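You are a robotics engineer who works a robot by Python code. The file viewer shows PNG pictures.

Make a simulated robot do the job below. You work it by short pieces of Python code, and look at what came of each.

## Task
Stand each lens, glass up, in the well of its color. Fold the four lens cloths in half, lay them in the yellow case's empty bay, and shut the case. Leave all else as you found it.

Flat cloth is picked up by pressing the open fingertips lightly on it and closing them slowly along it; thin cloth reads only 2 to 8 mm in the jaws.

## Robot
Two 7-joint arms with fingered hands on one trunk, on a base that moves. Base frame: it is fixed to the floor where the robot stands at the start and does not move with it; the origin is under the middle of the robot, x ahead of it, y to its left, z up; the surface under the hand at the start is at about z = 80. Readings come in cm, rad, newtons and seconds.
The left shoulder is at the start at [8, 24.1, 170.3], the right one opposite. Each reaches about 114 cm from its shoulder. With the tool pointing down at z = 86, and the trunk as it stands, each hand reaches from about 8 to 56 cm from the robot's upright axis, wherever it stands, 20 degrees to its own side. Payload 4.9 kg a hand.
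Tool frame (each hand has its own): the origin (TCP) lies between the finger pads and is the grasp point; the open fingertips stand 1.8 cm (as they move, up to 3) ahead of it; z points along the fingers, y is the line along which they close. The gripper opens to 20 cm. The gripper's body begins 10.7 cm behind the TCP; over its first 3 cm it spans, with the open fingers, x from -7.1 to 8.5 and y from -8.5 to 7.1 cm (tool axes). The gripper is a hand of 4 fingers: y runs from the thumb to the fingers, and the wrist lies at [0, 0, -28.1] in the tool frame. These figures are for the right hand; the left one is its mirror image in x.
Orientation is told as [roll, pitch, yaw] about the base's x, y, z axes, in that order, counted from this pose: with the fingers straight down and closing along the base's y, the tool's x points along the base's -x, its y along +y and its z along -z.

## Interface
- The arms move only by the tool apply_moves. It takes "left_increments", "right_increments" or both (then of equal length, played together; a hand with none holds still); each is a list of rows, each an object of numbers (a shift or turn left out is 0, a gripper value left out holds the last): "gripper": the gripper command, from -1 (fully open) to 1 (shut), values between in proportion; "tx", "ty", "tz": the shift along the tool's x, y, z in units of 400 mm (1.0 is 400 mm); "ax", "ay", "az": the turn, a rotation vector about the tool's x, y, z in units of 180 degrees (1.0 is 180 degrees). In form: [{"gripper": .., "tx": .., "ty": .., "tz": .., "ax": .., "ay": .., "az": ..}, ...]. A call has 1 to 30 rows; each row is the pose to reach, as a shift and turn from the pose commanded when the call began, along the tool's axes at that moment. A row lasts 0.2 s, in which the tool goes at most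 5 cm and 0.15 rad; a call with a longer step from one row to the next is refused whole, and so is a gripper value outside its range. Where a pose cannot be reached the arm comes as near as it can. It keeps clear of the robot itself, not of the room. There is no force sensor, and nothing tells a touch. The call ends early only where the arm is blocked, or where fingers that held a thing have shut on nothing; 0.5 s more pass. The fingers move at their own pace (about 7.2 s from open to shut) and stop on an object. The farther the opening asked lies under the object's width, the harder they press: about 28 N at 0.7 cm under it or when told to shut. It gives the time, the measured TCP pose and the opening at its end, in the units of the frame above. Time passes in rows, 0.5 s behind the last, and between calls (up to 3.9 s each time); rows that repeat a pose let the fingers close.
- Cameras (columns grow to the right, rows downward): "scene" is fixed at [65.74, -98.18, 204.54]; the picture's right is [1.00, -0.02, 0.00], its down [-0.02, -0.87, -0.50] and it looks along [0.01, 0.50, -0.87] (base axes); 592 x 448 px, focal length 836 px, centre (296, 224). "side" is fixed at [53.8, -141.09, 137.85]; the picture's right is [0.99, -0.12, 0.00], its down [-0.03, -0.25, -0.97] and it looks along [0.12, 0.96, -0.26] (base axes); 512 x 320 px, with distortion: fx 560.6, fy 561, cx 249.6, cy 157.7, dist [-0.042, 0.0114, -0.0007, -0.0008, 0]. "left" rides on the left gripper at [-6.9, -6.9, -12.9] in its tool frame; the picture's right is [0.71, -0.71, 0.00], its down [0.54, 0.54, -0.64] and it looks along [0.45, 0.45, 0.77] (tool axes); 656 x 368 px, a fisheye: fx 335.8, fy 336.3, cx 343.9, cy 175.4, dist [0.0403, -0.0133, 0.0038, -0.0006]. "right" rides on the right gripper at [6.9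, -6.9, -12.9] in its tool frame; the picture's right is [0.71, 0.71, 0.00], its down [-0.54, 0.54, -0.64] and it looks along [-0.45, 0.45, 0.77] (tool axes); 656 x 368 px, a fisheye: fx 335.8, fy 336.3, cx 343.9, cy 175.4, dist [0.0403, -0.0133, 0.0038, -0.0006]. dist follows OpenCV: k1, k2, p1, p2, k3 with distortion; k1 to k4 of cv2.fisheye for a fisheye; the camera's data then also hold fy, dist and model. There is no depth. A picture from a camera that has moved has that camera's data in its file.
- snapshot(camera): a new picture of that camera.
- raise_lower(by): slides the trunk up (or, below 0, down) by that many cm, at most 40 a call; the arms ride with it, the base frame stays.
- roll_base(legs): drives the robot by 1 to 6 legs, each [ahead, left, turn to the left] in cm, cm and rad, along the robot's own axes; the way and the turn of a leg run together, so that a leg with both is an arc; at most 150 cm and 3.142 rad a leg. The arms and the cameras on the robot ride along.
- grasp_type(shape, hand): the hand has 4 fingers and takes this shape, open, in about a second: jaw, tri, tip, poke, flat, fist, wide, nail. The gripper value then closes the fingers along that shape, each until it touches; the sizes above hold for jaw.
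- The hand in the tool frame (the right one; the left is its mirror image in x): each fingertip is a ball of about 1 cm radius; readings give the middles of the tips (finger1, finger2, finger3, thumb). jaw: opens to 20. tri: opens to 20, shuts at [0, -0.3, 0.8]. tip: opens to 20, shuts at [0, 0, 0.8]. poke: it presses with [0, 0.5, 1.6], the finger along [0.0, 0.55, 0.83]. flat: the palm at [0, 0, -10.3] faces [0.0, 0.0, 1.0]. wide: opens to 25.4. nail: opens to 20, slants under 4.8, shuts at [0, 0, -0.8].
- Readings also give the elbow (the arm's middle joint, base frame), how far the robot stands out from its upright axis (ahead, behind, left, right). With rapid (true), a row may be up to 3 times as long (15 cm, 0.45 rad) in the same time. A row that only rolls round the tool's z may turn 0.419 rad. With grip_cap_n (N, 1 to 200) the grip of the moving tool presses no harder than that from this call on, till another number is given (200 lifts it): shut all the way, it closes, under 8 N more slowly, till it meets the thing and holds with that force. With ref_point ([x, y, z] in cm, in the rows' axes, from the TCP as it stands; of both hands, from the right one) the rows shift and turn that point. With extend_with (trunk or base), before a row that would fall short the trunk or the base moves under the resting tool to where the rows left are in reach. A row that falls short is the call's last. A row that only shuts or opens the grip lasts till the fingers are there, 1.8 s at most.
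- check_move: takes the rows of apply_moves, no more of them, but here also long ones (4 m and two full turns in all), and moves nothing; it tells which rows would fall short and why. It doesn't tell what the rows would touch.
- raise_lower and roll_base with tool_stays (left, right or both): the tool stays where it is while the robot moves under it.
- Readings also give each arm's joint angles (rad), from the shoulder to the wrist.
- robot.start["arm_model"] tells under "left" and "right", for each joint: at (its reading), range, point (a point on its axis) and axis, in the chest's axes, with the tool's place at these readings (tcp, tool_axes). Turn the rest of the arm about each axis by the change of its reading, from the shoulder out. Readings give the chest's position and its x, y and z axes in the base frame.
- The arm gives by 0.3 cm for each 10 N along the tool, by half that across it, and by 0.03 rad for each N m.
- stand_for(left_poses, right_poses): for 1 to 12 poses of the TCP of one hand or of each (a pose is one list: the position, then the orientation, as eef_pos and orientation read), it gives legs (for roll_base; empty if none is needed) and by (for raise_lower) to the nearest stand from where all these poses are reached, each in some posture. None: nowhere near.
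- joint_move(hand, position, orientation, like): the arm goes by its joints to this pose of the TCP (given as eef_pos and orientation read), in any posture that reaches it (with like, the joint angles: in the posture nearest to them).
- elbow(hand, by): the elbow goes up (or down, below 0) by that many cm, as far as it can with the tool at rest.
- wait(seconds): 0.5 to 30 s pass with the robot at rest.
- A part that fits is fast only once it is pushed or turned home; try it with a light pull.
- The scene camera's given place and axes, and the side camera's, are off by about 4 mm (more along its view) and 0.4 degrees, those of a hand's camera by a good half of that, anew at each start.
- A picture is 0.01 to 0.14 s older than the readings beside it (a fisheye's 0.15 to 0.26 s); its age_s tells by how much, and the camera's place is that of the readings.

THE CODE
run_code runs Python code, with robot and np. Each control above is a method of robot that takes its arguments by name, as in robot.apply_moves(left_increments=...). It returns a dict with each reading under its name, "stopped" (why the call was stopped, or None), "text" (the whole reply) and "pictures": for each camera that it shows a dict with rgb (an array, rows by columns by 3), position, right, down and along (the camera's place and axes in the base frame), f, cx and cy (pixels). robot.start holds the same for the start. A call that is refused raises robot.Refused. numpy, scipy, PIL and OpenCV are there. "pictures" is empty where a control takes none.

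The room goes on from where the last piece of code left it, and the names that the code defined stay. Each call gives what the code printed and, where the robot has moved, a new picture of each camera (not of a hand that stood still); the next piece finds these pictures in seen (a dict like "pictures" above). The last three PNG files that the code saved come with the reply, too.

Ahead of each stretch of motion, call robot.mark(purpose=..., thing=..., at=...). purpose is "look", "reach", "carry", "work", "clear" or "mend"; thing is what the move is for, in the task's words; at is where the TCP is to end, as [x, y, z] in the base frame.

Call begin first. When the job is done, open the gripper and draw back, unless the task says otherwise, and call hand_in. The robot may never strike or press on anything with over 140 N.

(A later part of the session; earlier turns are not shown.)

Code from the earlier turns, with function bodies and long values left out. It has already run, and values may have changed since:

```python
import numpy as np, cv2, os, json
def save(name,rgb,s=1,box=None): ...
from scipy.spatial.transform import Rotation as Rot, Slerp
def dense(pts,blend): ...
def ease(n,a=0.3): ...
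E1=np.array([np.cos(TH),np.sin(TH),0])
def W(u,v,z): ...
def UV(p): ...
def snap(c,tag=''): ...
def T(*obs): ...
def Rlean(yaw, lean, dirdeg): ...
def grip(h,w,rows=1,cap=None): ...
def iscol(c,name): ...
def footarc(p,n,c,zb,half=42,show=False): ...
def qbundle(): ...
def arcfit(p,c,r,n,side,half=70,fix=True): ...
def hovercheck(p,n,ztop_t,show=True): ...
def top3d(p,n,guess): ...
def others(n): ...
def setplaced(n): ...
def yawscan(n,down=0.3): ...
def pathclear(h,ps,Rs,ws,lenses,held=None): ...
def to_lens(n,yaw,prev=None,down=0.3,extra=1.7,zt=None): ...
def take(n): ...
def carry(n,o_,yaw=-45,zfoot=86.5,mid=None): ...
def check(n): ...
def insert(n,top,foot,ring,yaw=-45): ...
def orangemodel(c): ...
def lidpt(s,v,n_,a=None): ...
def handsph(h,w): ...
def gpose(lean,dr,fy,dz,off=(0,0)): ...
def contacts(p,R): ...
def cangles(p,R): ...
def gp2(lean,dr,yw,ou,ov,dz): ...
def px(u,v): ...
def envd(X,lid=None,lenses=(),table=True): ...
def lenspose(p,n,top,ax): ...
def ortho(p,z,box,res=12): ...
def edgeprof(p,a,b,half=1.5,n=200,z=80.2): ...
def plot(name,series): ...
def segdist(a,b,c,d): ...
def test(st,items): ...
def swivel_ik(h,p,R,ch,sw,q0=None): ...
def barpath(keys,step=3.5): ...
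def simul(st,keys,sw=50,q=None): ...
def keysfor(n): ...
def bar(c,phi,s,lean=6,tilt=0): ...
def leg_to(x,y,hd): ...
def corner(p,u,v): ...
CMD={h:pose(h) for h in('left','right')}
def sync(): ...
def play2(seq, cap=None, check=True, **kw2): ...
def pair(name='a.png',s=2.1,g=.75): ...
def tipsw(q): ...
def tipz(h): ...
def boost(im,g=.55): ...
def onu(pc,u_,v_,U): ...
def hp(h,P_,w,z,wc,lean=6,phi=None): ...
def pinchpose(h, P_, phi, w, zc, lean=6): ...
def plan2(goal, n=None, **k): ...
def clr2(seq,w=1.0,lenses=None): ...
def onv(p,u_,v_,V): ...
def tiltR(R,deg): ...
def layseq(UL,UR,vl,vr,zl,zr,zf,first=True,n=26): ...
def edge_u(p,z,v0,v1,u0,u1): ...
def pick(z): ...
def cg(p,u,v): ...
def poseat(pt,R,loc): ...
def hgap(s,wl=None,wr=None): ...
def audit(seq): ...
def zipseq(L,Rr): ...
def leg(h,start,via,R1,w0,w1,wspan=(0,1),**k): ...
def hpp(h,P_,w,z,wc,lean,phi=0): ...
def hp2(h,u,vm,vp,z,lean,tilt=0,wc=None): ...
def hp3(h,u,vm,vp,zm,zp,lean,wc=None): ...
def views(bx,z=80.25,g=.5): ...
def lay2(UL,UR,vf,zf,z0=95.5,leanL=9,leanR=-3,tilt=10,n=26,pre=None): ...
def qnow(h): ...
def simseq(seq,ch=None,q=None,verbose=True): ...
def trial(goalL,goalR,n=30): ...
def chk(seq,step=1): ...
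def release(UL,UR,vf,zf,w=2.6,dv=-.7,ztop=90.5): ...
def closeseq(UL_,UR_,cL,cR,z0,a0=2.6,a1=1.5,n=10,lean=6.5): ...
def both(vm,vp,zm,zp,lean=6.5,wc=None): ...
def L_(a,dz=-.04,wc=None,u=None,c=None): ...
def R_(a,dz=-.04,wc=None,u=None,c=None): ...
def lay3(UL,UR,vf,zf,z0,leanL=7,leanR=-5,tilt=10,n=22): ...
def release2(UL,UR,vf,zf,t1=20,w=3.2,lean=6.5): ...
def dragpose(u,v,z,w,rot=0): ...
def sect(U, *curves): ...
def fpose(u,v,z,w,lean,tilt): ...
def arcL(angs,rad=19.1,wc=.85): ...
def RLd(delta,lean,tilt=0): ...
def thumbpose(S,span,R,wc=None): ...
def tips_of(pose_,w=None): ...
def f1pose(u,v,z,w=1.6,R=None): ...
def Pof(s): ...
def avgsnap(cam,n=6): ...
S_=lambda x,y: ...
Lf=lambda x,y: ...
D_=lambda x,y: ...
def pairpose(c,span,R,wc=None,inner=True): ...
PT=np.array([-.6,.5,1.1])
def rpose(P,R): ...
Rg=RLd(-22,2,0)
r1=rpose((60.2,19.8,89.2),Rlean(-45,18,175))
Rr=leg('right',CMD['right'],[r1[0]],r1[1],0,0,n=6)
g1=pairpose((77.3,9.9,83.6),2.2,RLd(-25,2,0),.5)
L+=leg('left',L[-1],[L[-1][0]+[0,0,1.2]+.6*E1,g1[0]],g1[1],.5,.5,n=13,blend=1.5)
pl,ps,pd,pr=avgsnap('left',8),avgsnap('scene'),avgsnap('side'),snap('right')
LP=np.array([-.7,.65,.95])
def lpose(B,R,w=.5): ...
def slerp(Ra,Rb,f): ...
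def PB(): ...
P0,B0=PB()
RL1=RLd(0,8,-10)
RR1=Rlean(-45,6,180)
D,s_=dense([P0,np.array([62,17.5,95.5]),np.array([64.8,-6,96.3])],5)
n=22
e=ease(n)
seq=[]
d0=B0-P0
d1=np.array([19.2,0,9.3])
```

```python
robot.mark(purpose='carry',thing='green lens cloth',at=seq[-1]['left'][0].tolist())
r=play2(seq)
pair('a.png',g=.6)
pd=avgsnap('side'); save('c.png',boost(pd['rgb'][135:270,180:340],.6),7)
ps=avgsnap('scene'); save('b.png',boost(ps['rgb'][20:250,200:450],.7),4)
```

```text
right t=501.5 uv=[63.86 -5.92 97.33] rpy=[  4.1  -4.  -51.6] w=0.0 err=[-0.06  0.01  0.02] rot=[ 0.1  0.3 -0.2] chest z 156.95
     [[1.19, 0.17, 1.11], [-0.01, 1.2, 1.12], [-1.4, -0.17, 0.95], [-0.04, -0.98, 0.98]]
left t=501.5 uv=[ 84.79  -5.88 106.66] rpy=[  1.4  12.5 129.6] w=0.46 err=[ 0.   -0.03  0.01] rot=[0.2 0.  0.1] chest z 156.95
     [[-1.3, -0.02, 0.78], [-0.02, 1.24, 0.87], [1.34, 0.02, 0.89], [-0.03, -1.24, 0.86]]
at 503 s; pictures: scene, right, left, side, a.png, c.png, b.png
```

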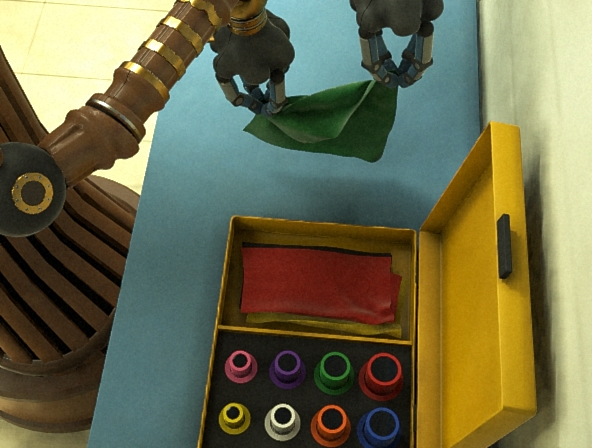

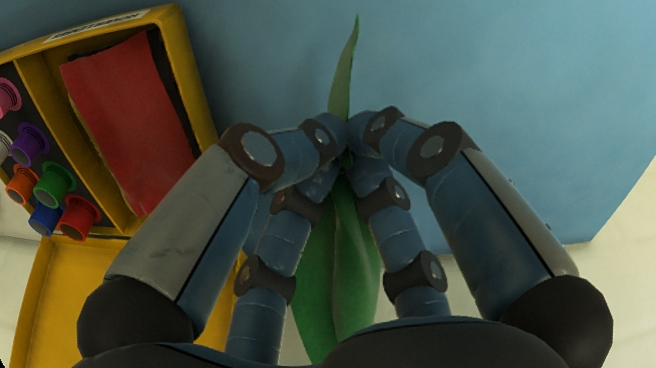

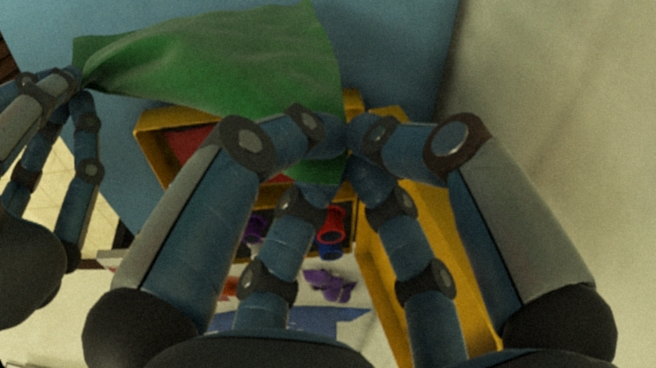

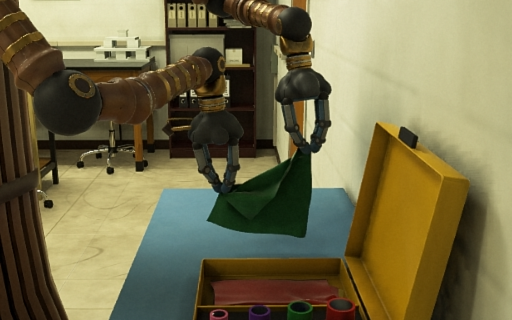

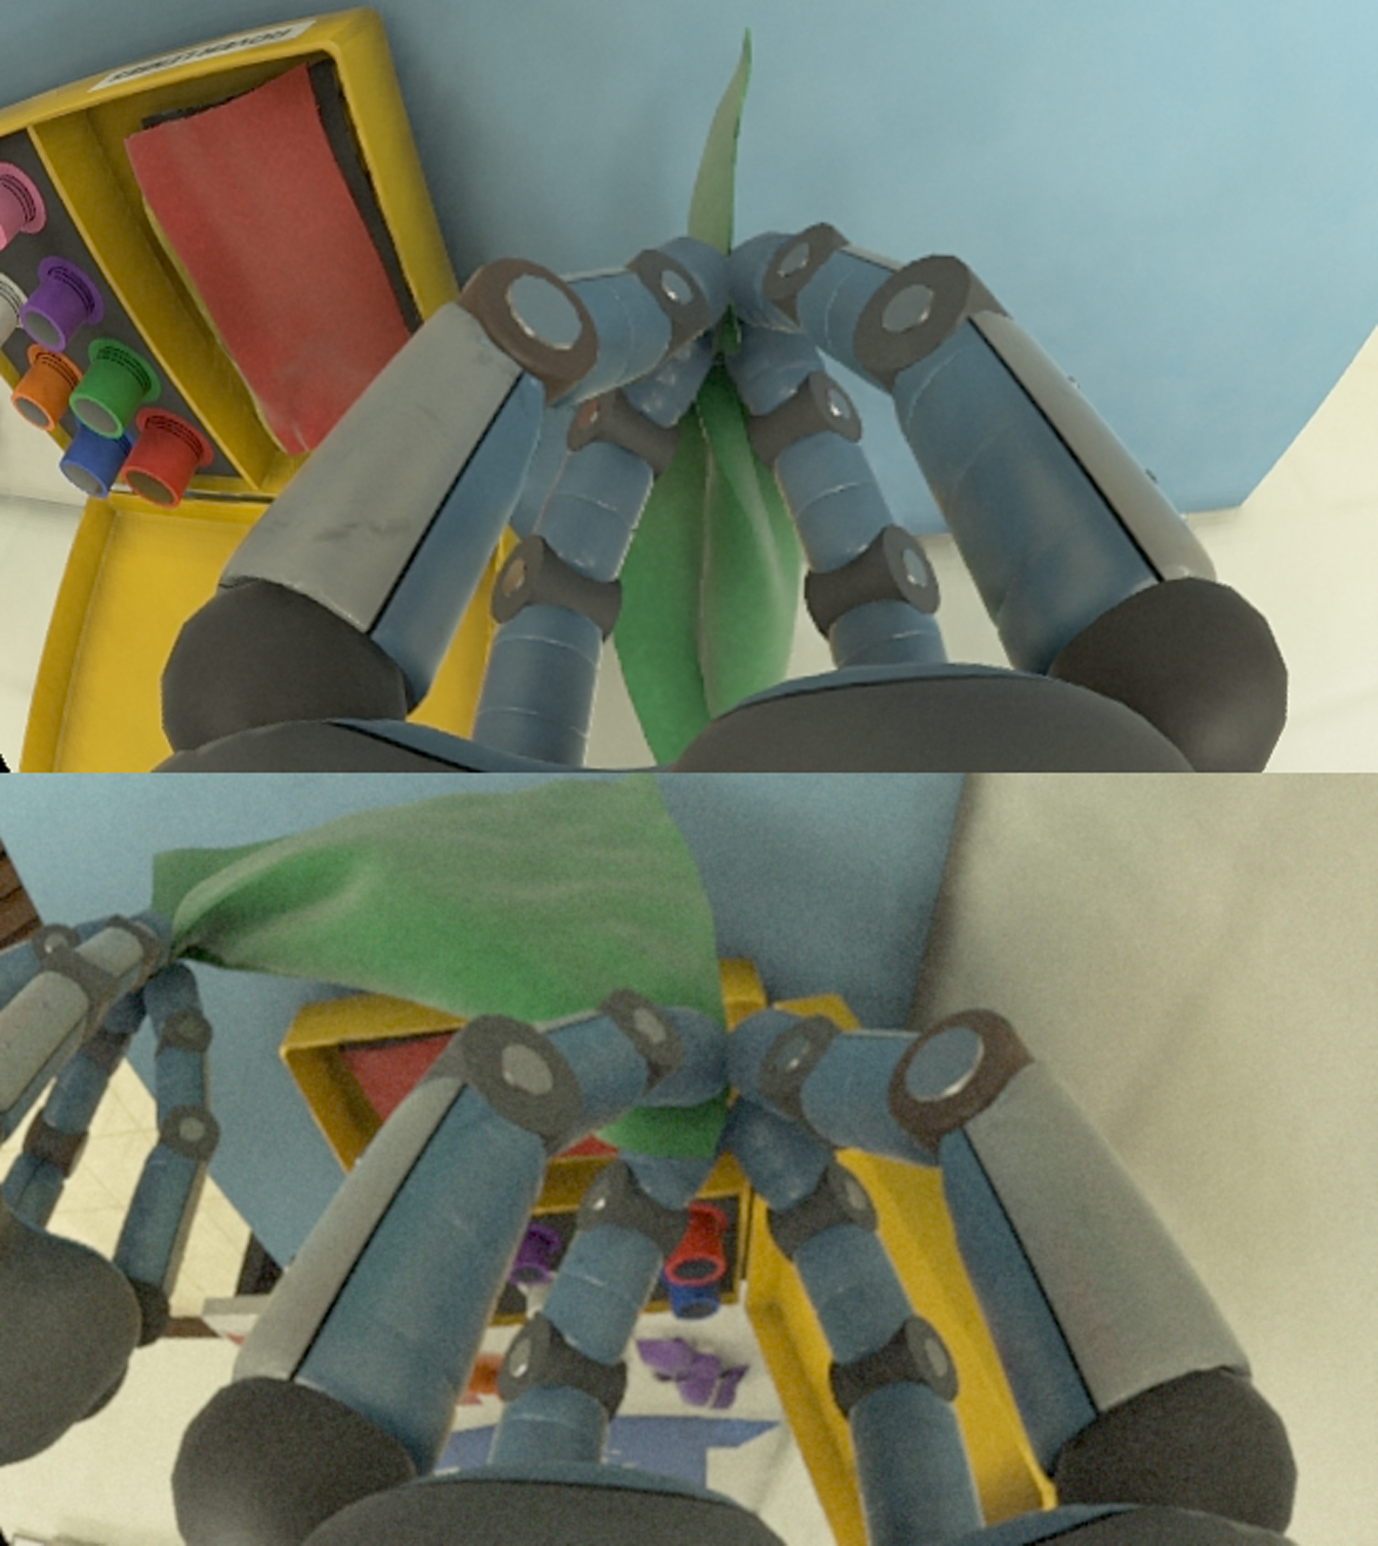

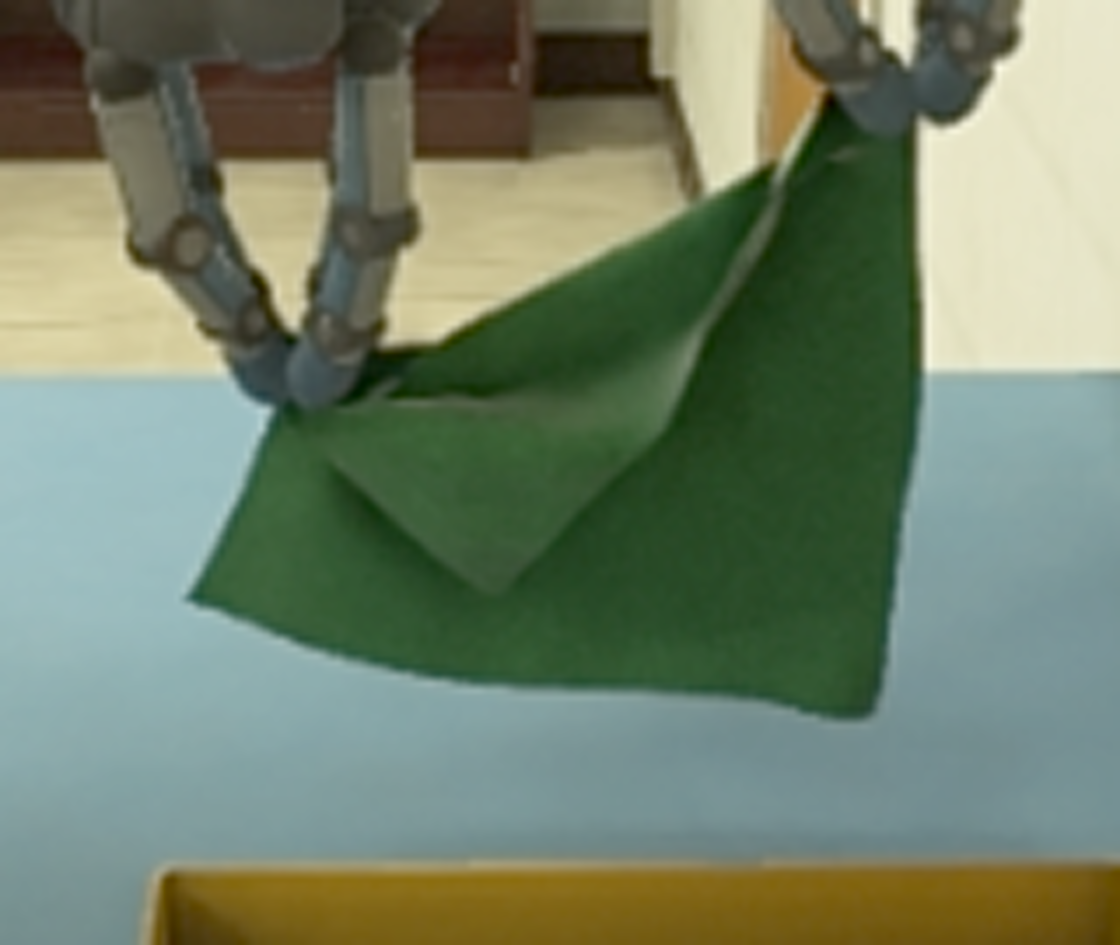

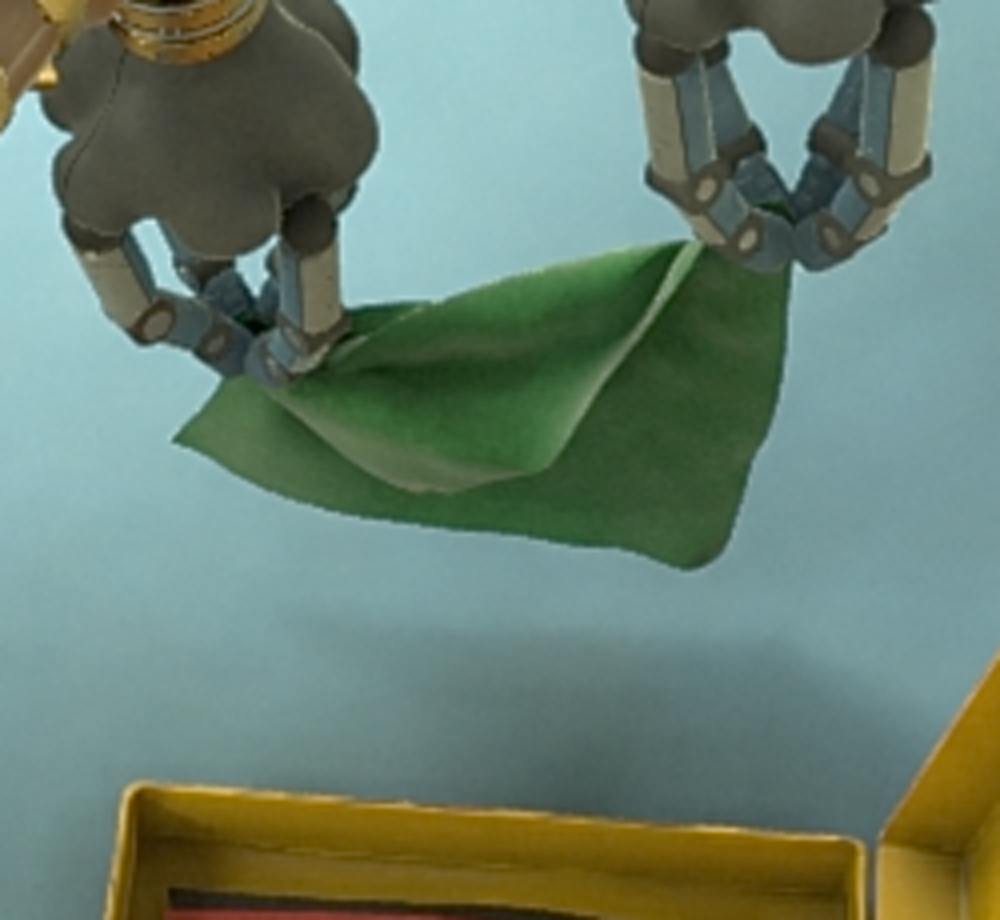

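```python
pl=avgsnap('left',8); pr=snap('right')
S_=lambda x,y:(ps,200+(x+.5)/4-.5,20+(y+.5)/4-.5)
D_=lambda x,y:(pd,180+(x+.5)/7-.5,135+(y+.5)/7-.5)
Lf=lambda x,y:(pl,(x+.5)/2.1-.5,(y-773+.5)/2.1-.5)
Rf=lambda x,y:(pr,(x+.5)/2.1-.5,(y+.5)/2.1-.5)
print('NT',T(S_(174,439),D_(188,598),Lf(153,856),Rf(748,28)))
print('T',T(S_(700,568),D_(868,717)))
print('NB',T(S_(425,492),D_(492,595)))
print('bulge',T(S_(545,470),D_(660,440)))
print('far edge',T(S_(775,410),D_(920,400)))
print([x.round(1) for x in PB()])
save('a.png',boost(pl['rgb'],.55),8,(220,0,380,90))
save('b.png',boost(ps['rgb'],.6),14,(345,125,410,175))
```

```text
NT (array([60.17, -4.89, 87.56]), [0.18, 0.09, 0.03, 0.1])
T (array([83.69, -6.78, 83.78]), [0.15, 0.15])
NB (array([71.07, -7.19, 88.49]), [0.37, 0.37])
bulge (array([ 76.33, -10.55,  95.27]), [0.11, 0.11])
far edge (array([85.43, -6.72, 95.37]), [0.12, 0.12])
[array([64.8, -6. , 96.3]), array([ 84. ,  -6. , 105.6])]
at 503 s; pictures: a.png, b.png
```

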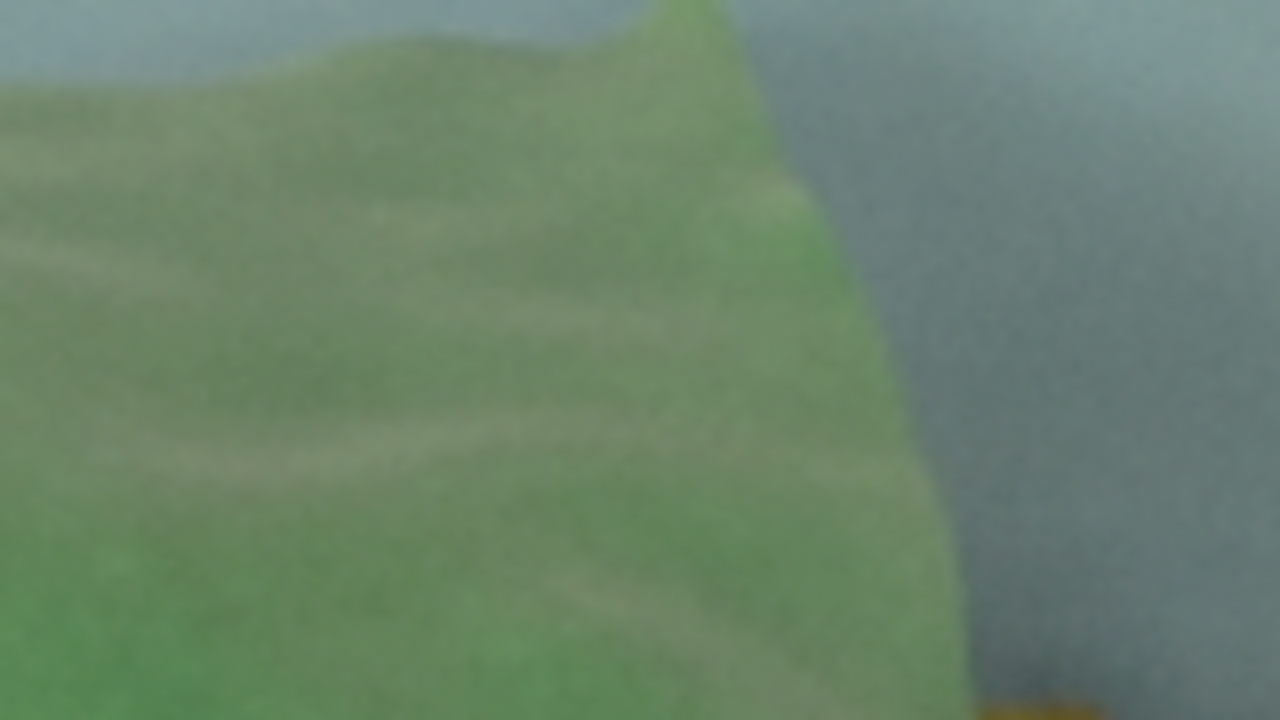

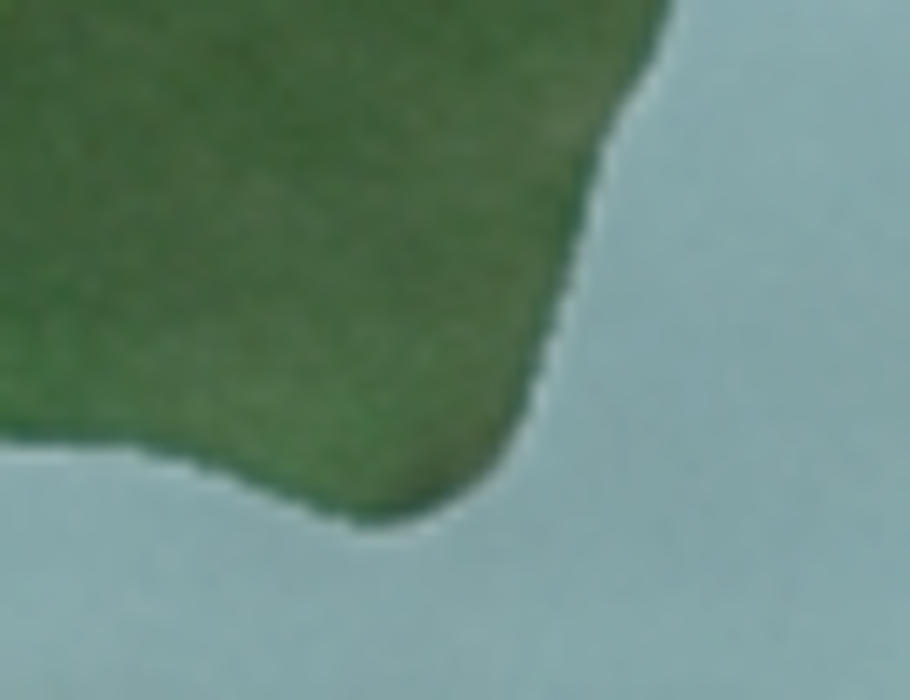

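```python
def both(Ps,Bs,RRs,RLs,wl=.5): return [{'right':rpose(P,RR),'left':lpose(B,RL,wl)} for P,B,RR,RL in zip(Ps,Bs,RRs,RLs)]
def curve(pts,n,blend=3):
    D,s_=dense([np.array(p,float) for p in pts],blend); e=ease(n)
    return np.stack([np.interp(e*s_[-1],s_,D[:,k]) for k in range(3)],1),e
P0,B0=PB()
RL2=RLd(0,10,-18); RR2=tiltR(Rlean(-45,5,180),-5)
Ps,e=curve([P0,(66.3,-15,98.3),(67.2,-31,98.3),(67.3,-37,96.4)],17,4)
Bs=Ps+[19.2,0,9.3]+np.outer(e,[0,1.2,0])
carry=both(Ps,Bs,[slerp(CMD['right'][1],RR2,f) for f in e],[slerp(CMD['left'][1],RL2,f) for f in e])
audit(carry); q_=simseq(carry); print(chk(carry,1)[:60])
RL3=RLd(0,8,-22); RR3=tiltR(Rlean(-45,0,180),-12)
key=np.array([[67.3,-37,96.4, 86.5,-35.8,105.7],[67.3,-37.2,95.1, 86.5,-35.5,104.4],[67.1,-37.2,93.3, 86.3,-33.7,102.6],[66.9,-36.7,91.4, 86.1,-31.7,100.7],[66.5,-33.7,88.6, 85.8,-28.9,97.6],[66.2,-30.5,86.2, 85.5,-26.3,94.8],[66.1,-28,84.6, 85.3,-24.6,92.8]])
from scipy.interpolate import PchipInterpolator as PI
tt=np.r_[0,np.cumsum(np.linalg.norm(np.diff(key,axis=0),axis=1))]; e=ease(17); K=PI(tt/tt[-1],key)(e)
layA=both(K[:,:3],K[:,3:],[slerp(RR2,RR3,f) for f in e],[slerp(RL2,RL3,f) for f in e])
print(np.linalg.norm(K[:,:3]-K[:,3:],axis=1).round(1))
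RL4=RLd(0,8,-30)
Bs,e=curve([key[-1,3:],(85.3,-28,91.4),(85.3,-32,87.5),(85.3,-34,84.4)],12,3)
foldB=both([key[-1,:3]]*12,Bs,[RR3]*12,[slerp(RL3,RL4,f) for f in e])
allq=carry+layA+foldB; audit(allq); simseq(allq); print(chk(allq,2)[:300])
```

```text
right (9, None, None) | left (4.7, 'lid', 10) | hands 10.3 16 rows 17 step 2.32 0.011
err {'right': np.float64(0.0), 'left': np.float64(0.0)} gap 20.4 lim {'right': np.float64(0.29), 'left': np.float64(0.74)}
   right [ 0.76  0.77 -1.66  1.78  0.65 -1.64 -0.12] elbow [ 30. -58. 125.] shoulder [ 12. -32. 157.]
   left [ 0.41  1.16 -1.6   1.38  1.06 -1.13 -0.96] elbow [ 69.  12. 139.] shoulder [ 28.  13. 157.]
every row is in reach
left fingertips at the last pose, as n
[21.4 21.4 21.4 21.5 21.7 21.8 22.  22.  21.9 21.8 21.8 21.7 21.5 21.4
 21.3 21.2 21.2]
right (1.71, 'case', 33) | left (1.31, 'case', 45) | hands 7.2 42 rows 46 step 2.32 0.015
err {'right': np.float64(0.0), 'left': np.float64(0.0)} gap 15.5 lim {'right': np.float64(0.29), 'left': np.float64(0.74)}
   right [ 0.43  0.68 -1.65  1.46  0.54 -1.58  0.02] elbow [ 35. -49. 122.] shoulder [ 12. -32. 157.]
   left [ 0.42  0.87 -1.65  1.02  1.13 -0.65 -1.33] elbow [ 62.  12. 127.] shoulder [ 28.  13. 157.]
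every row is in reach
left fingertips at the last pose, as now bent (base frame): [[81.2, -42.4, 84.1], [81.0, -43.9, 85.0], [82.8, -44.0, 85.1], [83.0, -42.4, 84.3]]
right fingertips at the last pose, as now bent (base frame): [[61.2, -33.9, 84.4], [62.8, -34.2, 84.3], [62.6, -36.1, 84.9], [61.1, -
at 503 s; pictures: scene, side
```

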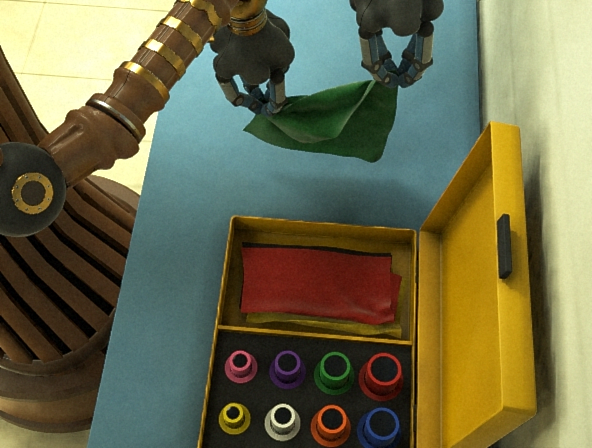

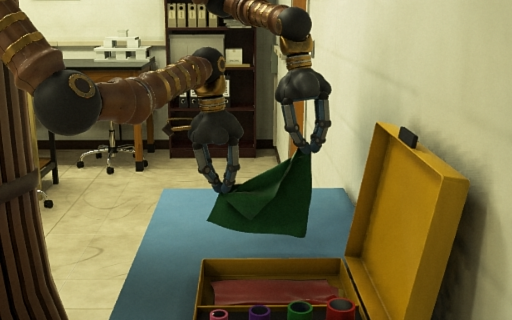

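```python
robot.mark(purpose='carry',thing='green lens cloth',at=carry[-1]['left'][0].tolist())
r=play2(carry)
pair('a.png',g=.6)
pd=avgsnap('side'); save('c.png',boost(pd['rgb'][150:320,180:380],.6),6)
ps=avgsnap('scene'); save('b.png',boost(ps['rgb'][150:400,200:470],.7),4)
```

```text
right t=507.7 uv=[ 66.39 -36.81  97.46] rpy=[  0.   -7.  -51.2] w=0.0 err=[-0.04  0.03  0.04] rot=[ 0.1  0.  -0.1] chest z 156.83
     [[1.19, 0.17, 1.11], [-0.01, 1.2, 1.12], [-1.4, -0.17, 0.95], [-0.01, -0.89, 0.93]]
left t=507.7 uv=[ 87.25 -35.49 106.74] rpy=[  5.9  19.4 131.2] w=0.51 err=[-0.02  0.   -0.02] rot=[ 0.3 -0.1 -0.1] chest z 156.83
     [[-1.22, 0.04, 0.85], [-0.02, 1.18, 0.77], [1.34, 0.02, 0.89], [-0.03, -1.24, 0.86]]
at 509 s; pictures: scene, right, left, side, a.png, c.png, b.png
```

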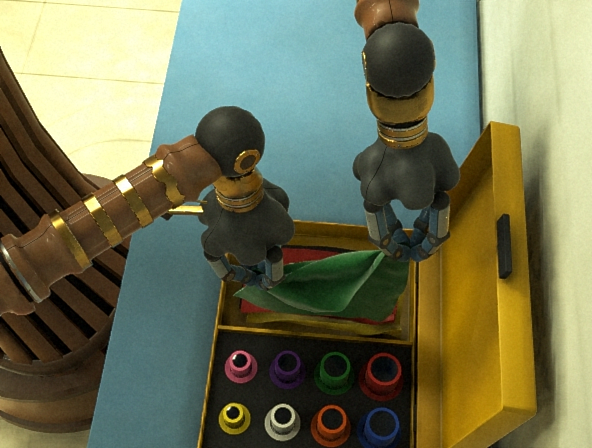

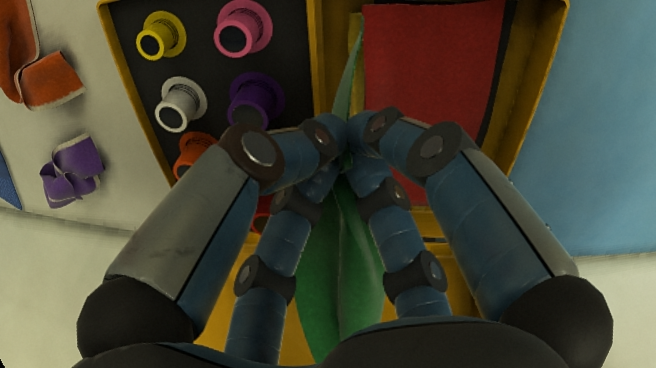

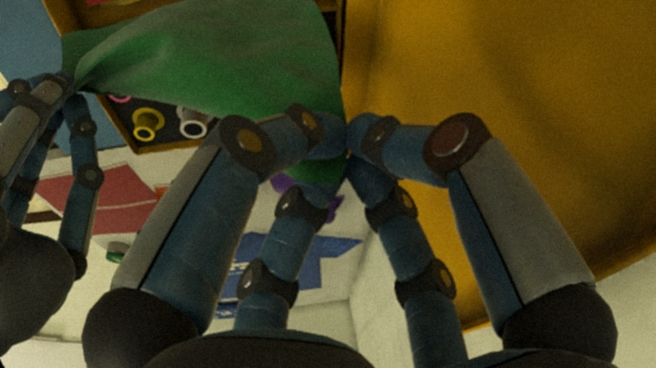

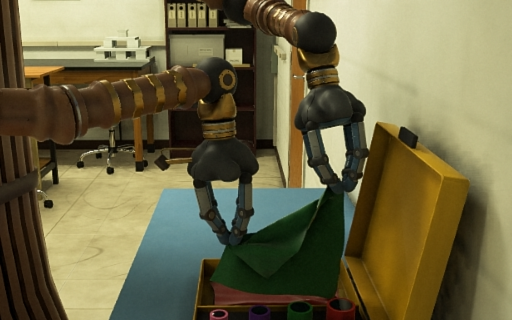

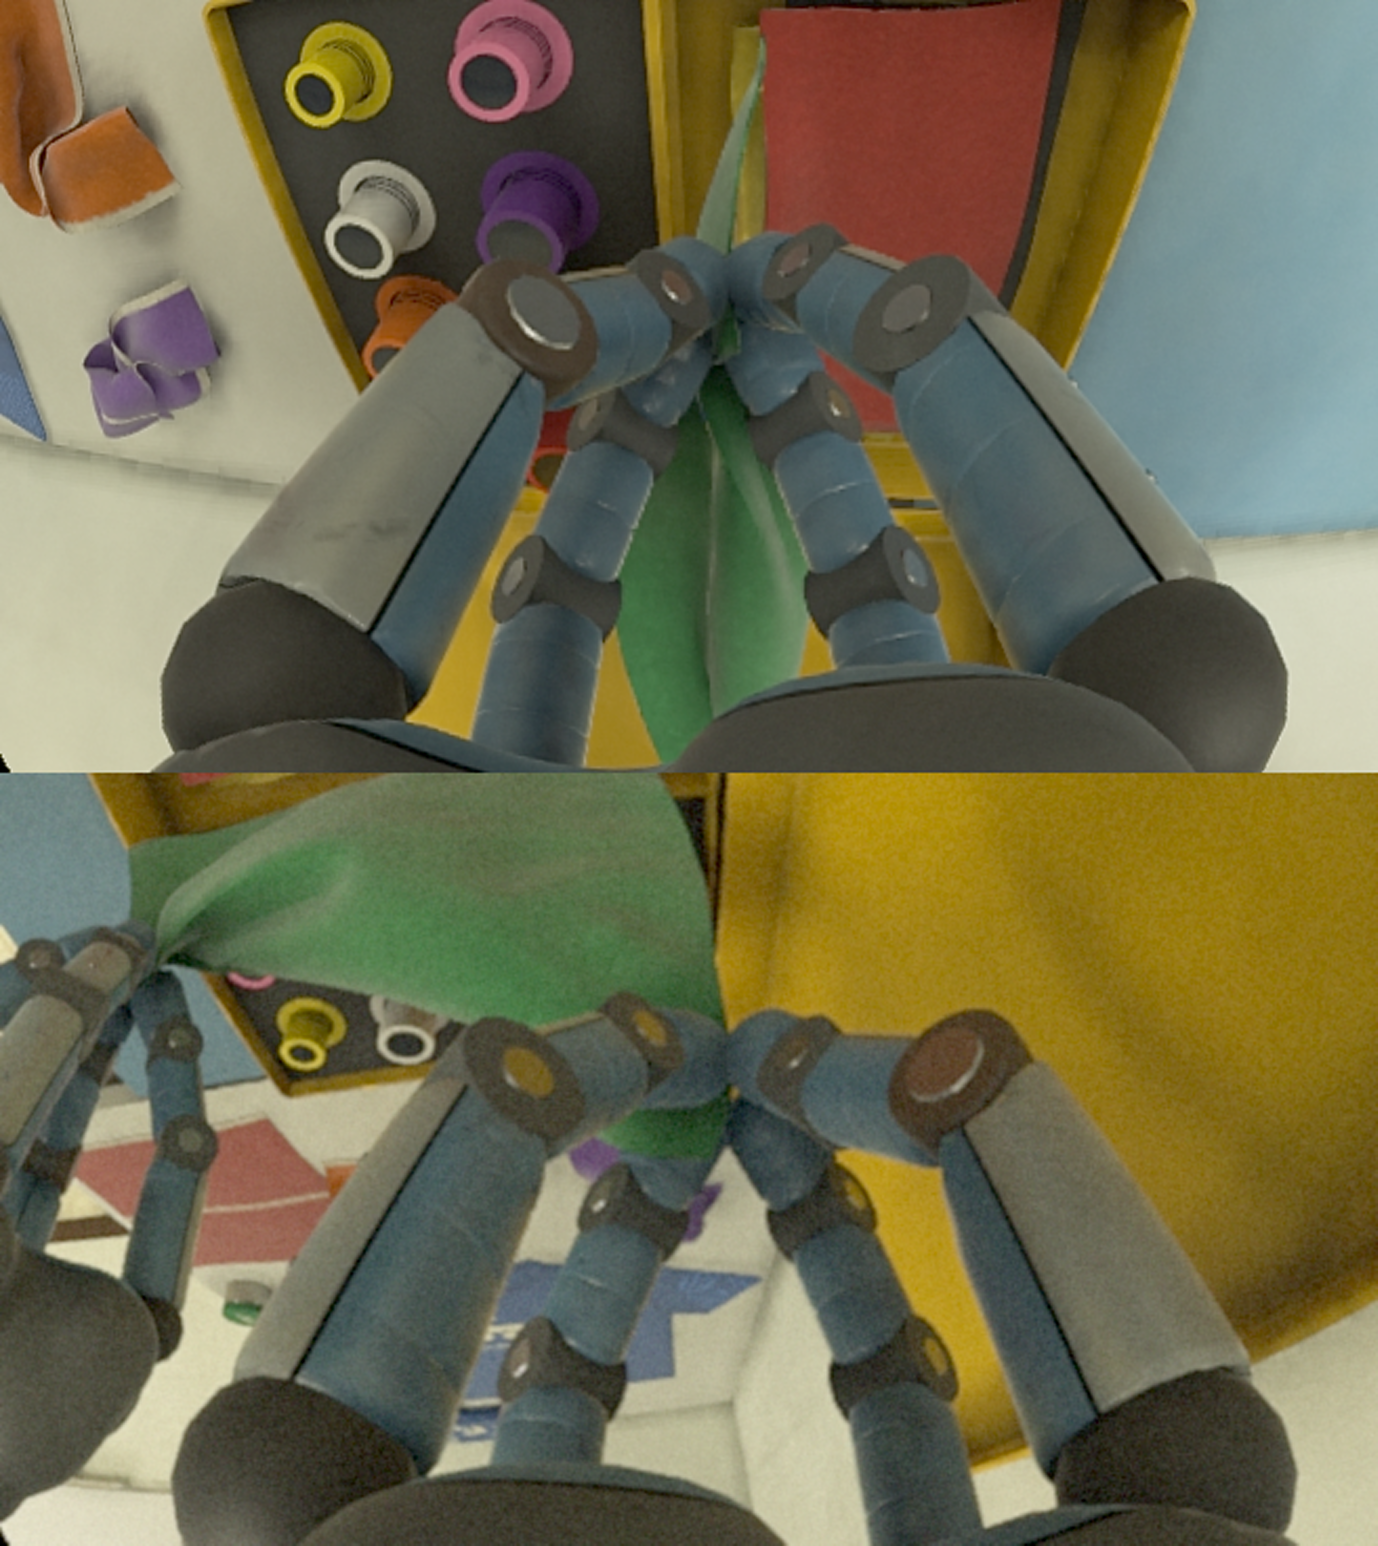

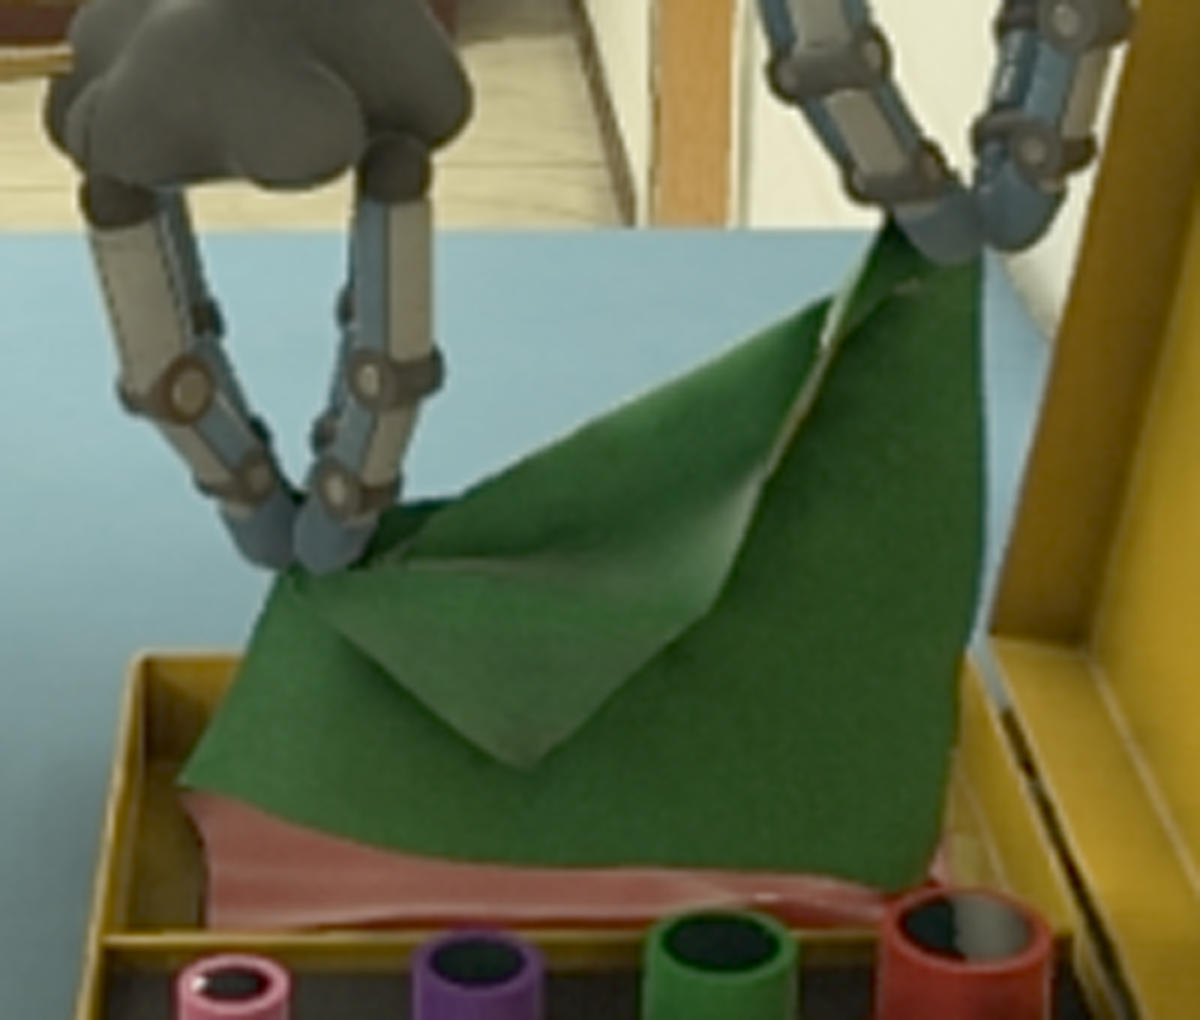

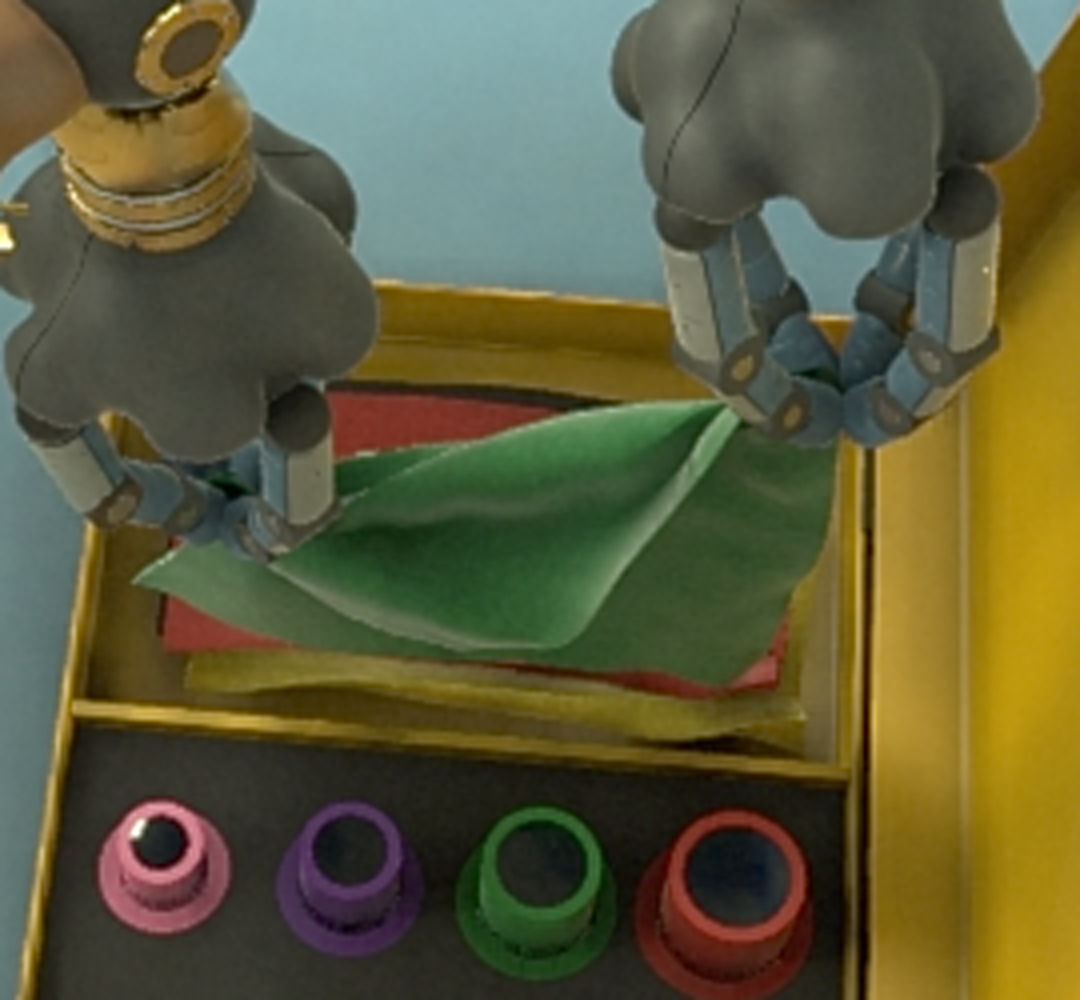

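```python
S_=lambda x,y:(ps,200+(x+.5)/4-.5,150+(y+.5)/4-.5)
D_=lambda x,y:(pd,180+(x+.5)/6-.5,150+(y+.5)/6-.5)
print('NT',T(S_(133,581),D_(181,781)),'T',T(S_(722,686),D_(900,890)),'NB',T(S_(465,650),D_(522,768)))
key=np.array([[67.3,-37,96.4, 86.5,-35.8,105.7],[67.3,-37.2,95.1, 86.5,-35.3,104.4],[67.3,-37.2,93.4, 86.2,-33.6,102.6],[67.1,-36.6,91.5, 85.9,-31.6,100.6],[66.6,-33.7,88.7, 85.5,-28.9,97.5],[66.2,-30.5,86.2, 85.3,-26.4,94.7],[66.0,-28,84.6, 85.2,-24.8,92.7]])
tt=np.r_[0,np.cumsum(np.linalg.norm(np.diff(key,axis=0),axis=1))]; e=ease(17); K=PI(tt/tt[-1],key)(e)
for k in K:
    d=k[3:]-k[:3]
    if np.linalg.norm(d)>21.4: k[3]=k[0]+np.sqrt(21.4**2-d[1]**2-d[2]**2)
layA=both(K[:,:3],K[:,3:],[slerp(RR2,RR3,f) for f in e],[slerp(RL2,RL3,f) for f in e])
audit(layA)
robot.mark(purpose='carry',thing='green lens cloth',at=layA[-1]['left'][0].tolist())
r=play2(layA)
pair('a.png',g=.6)
pd=avgsnap('side'); save('c.png',boost(pd['rgb'][170:320,180:380],.6),6)
ps=avgsnap('scene'); save('b.png',boost(ps['rgb'][170:370,200:450],.7),5)
```

```text
NT (array([ 62.64, -36.31,  87.55]), [0.01, 0.01]) T (array([ 85.71, -36.92,  83.86]), [0.0, 0.0]) NB (array([ 74.52, -38.57,  89.03]), [1.09, 1.09])
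right (1.63, 'case', 16) | left (2.87, 'lid', 14) | hands 9.0 16 rows 17 step 1.45 0.011
right t=513.5 uv=[ 65.19 -27.7   85.69] rpy=[ -8.6  -8.4 -50.4] w=0.0 err=[-0.03 -0.    0.03] rot=[-0.   0.1  0.2] chest z 156.91
     [[1.19, 0.17, 1.11], [-0.01, 1.2, 1.12], [-1.4, -0.17, 0.95], [-0.01, -0.89, 0.93]]
left t=513.5 uv=[ 86.   -24.43  93.67] rpy=[ 10.8  20.7 132.3] w=0.51 err=[-0.01  0.   -0.04] rot=[0.1 0.2 0. ] chest z 156.91
     [[-1.22, 0.04, 0.85], [-0.02, 1.18, 0.77], [1.34, 0.02, 0.89], [-0.03, -1.24, 0.86]]
at 514 s; pictures: scene, right, left, side, a.png, c.png, b.png
```

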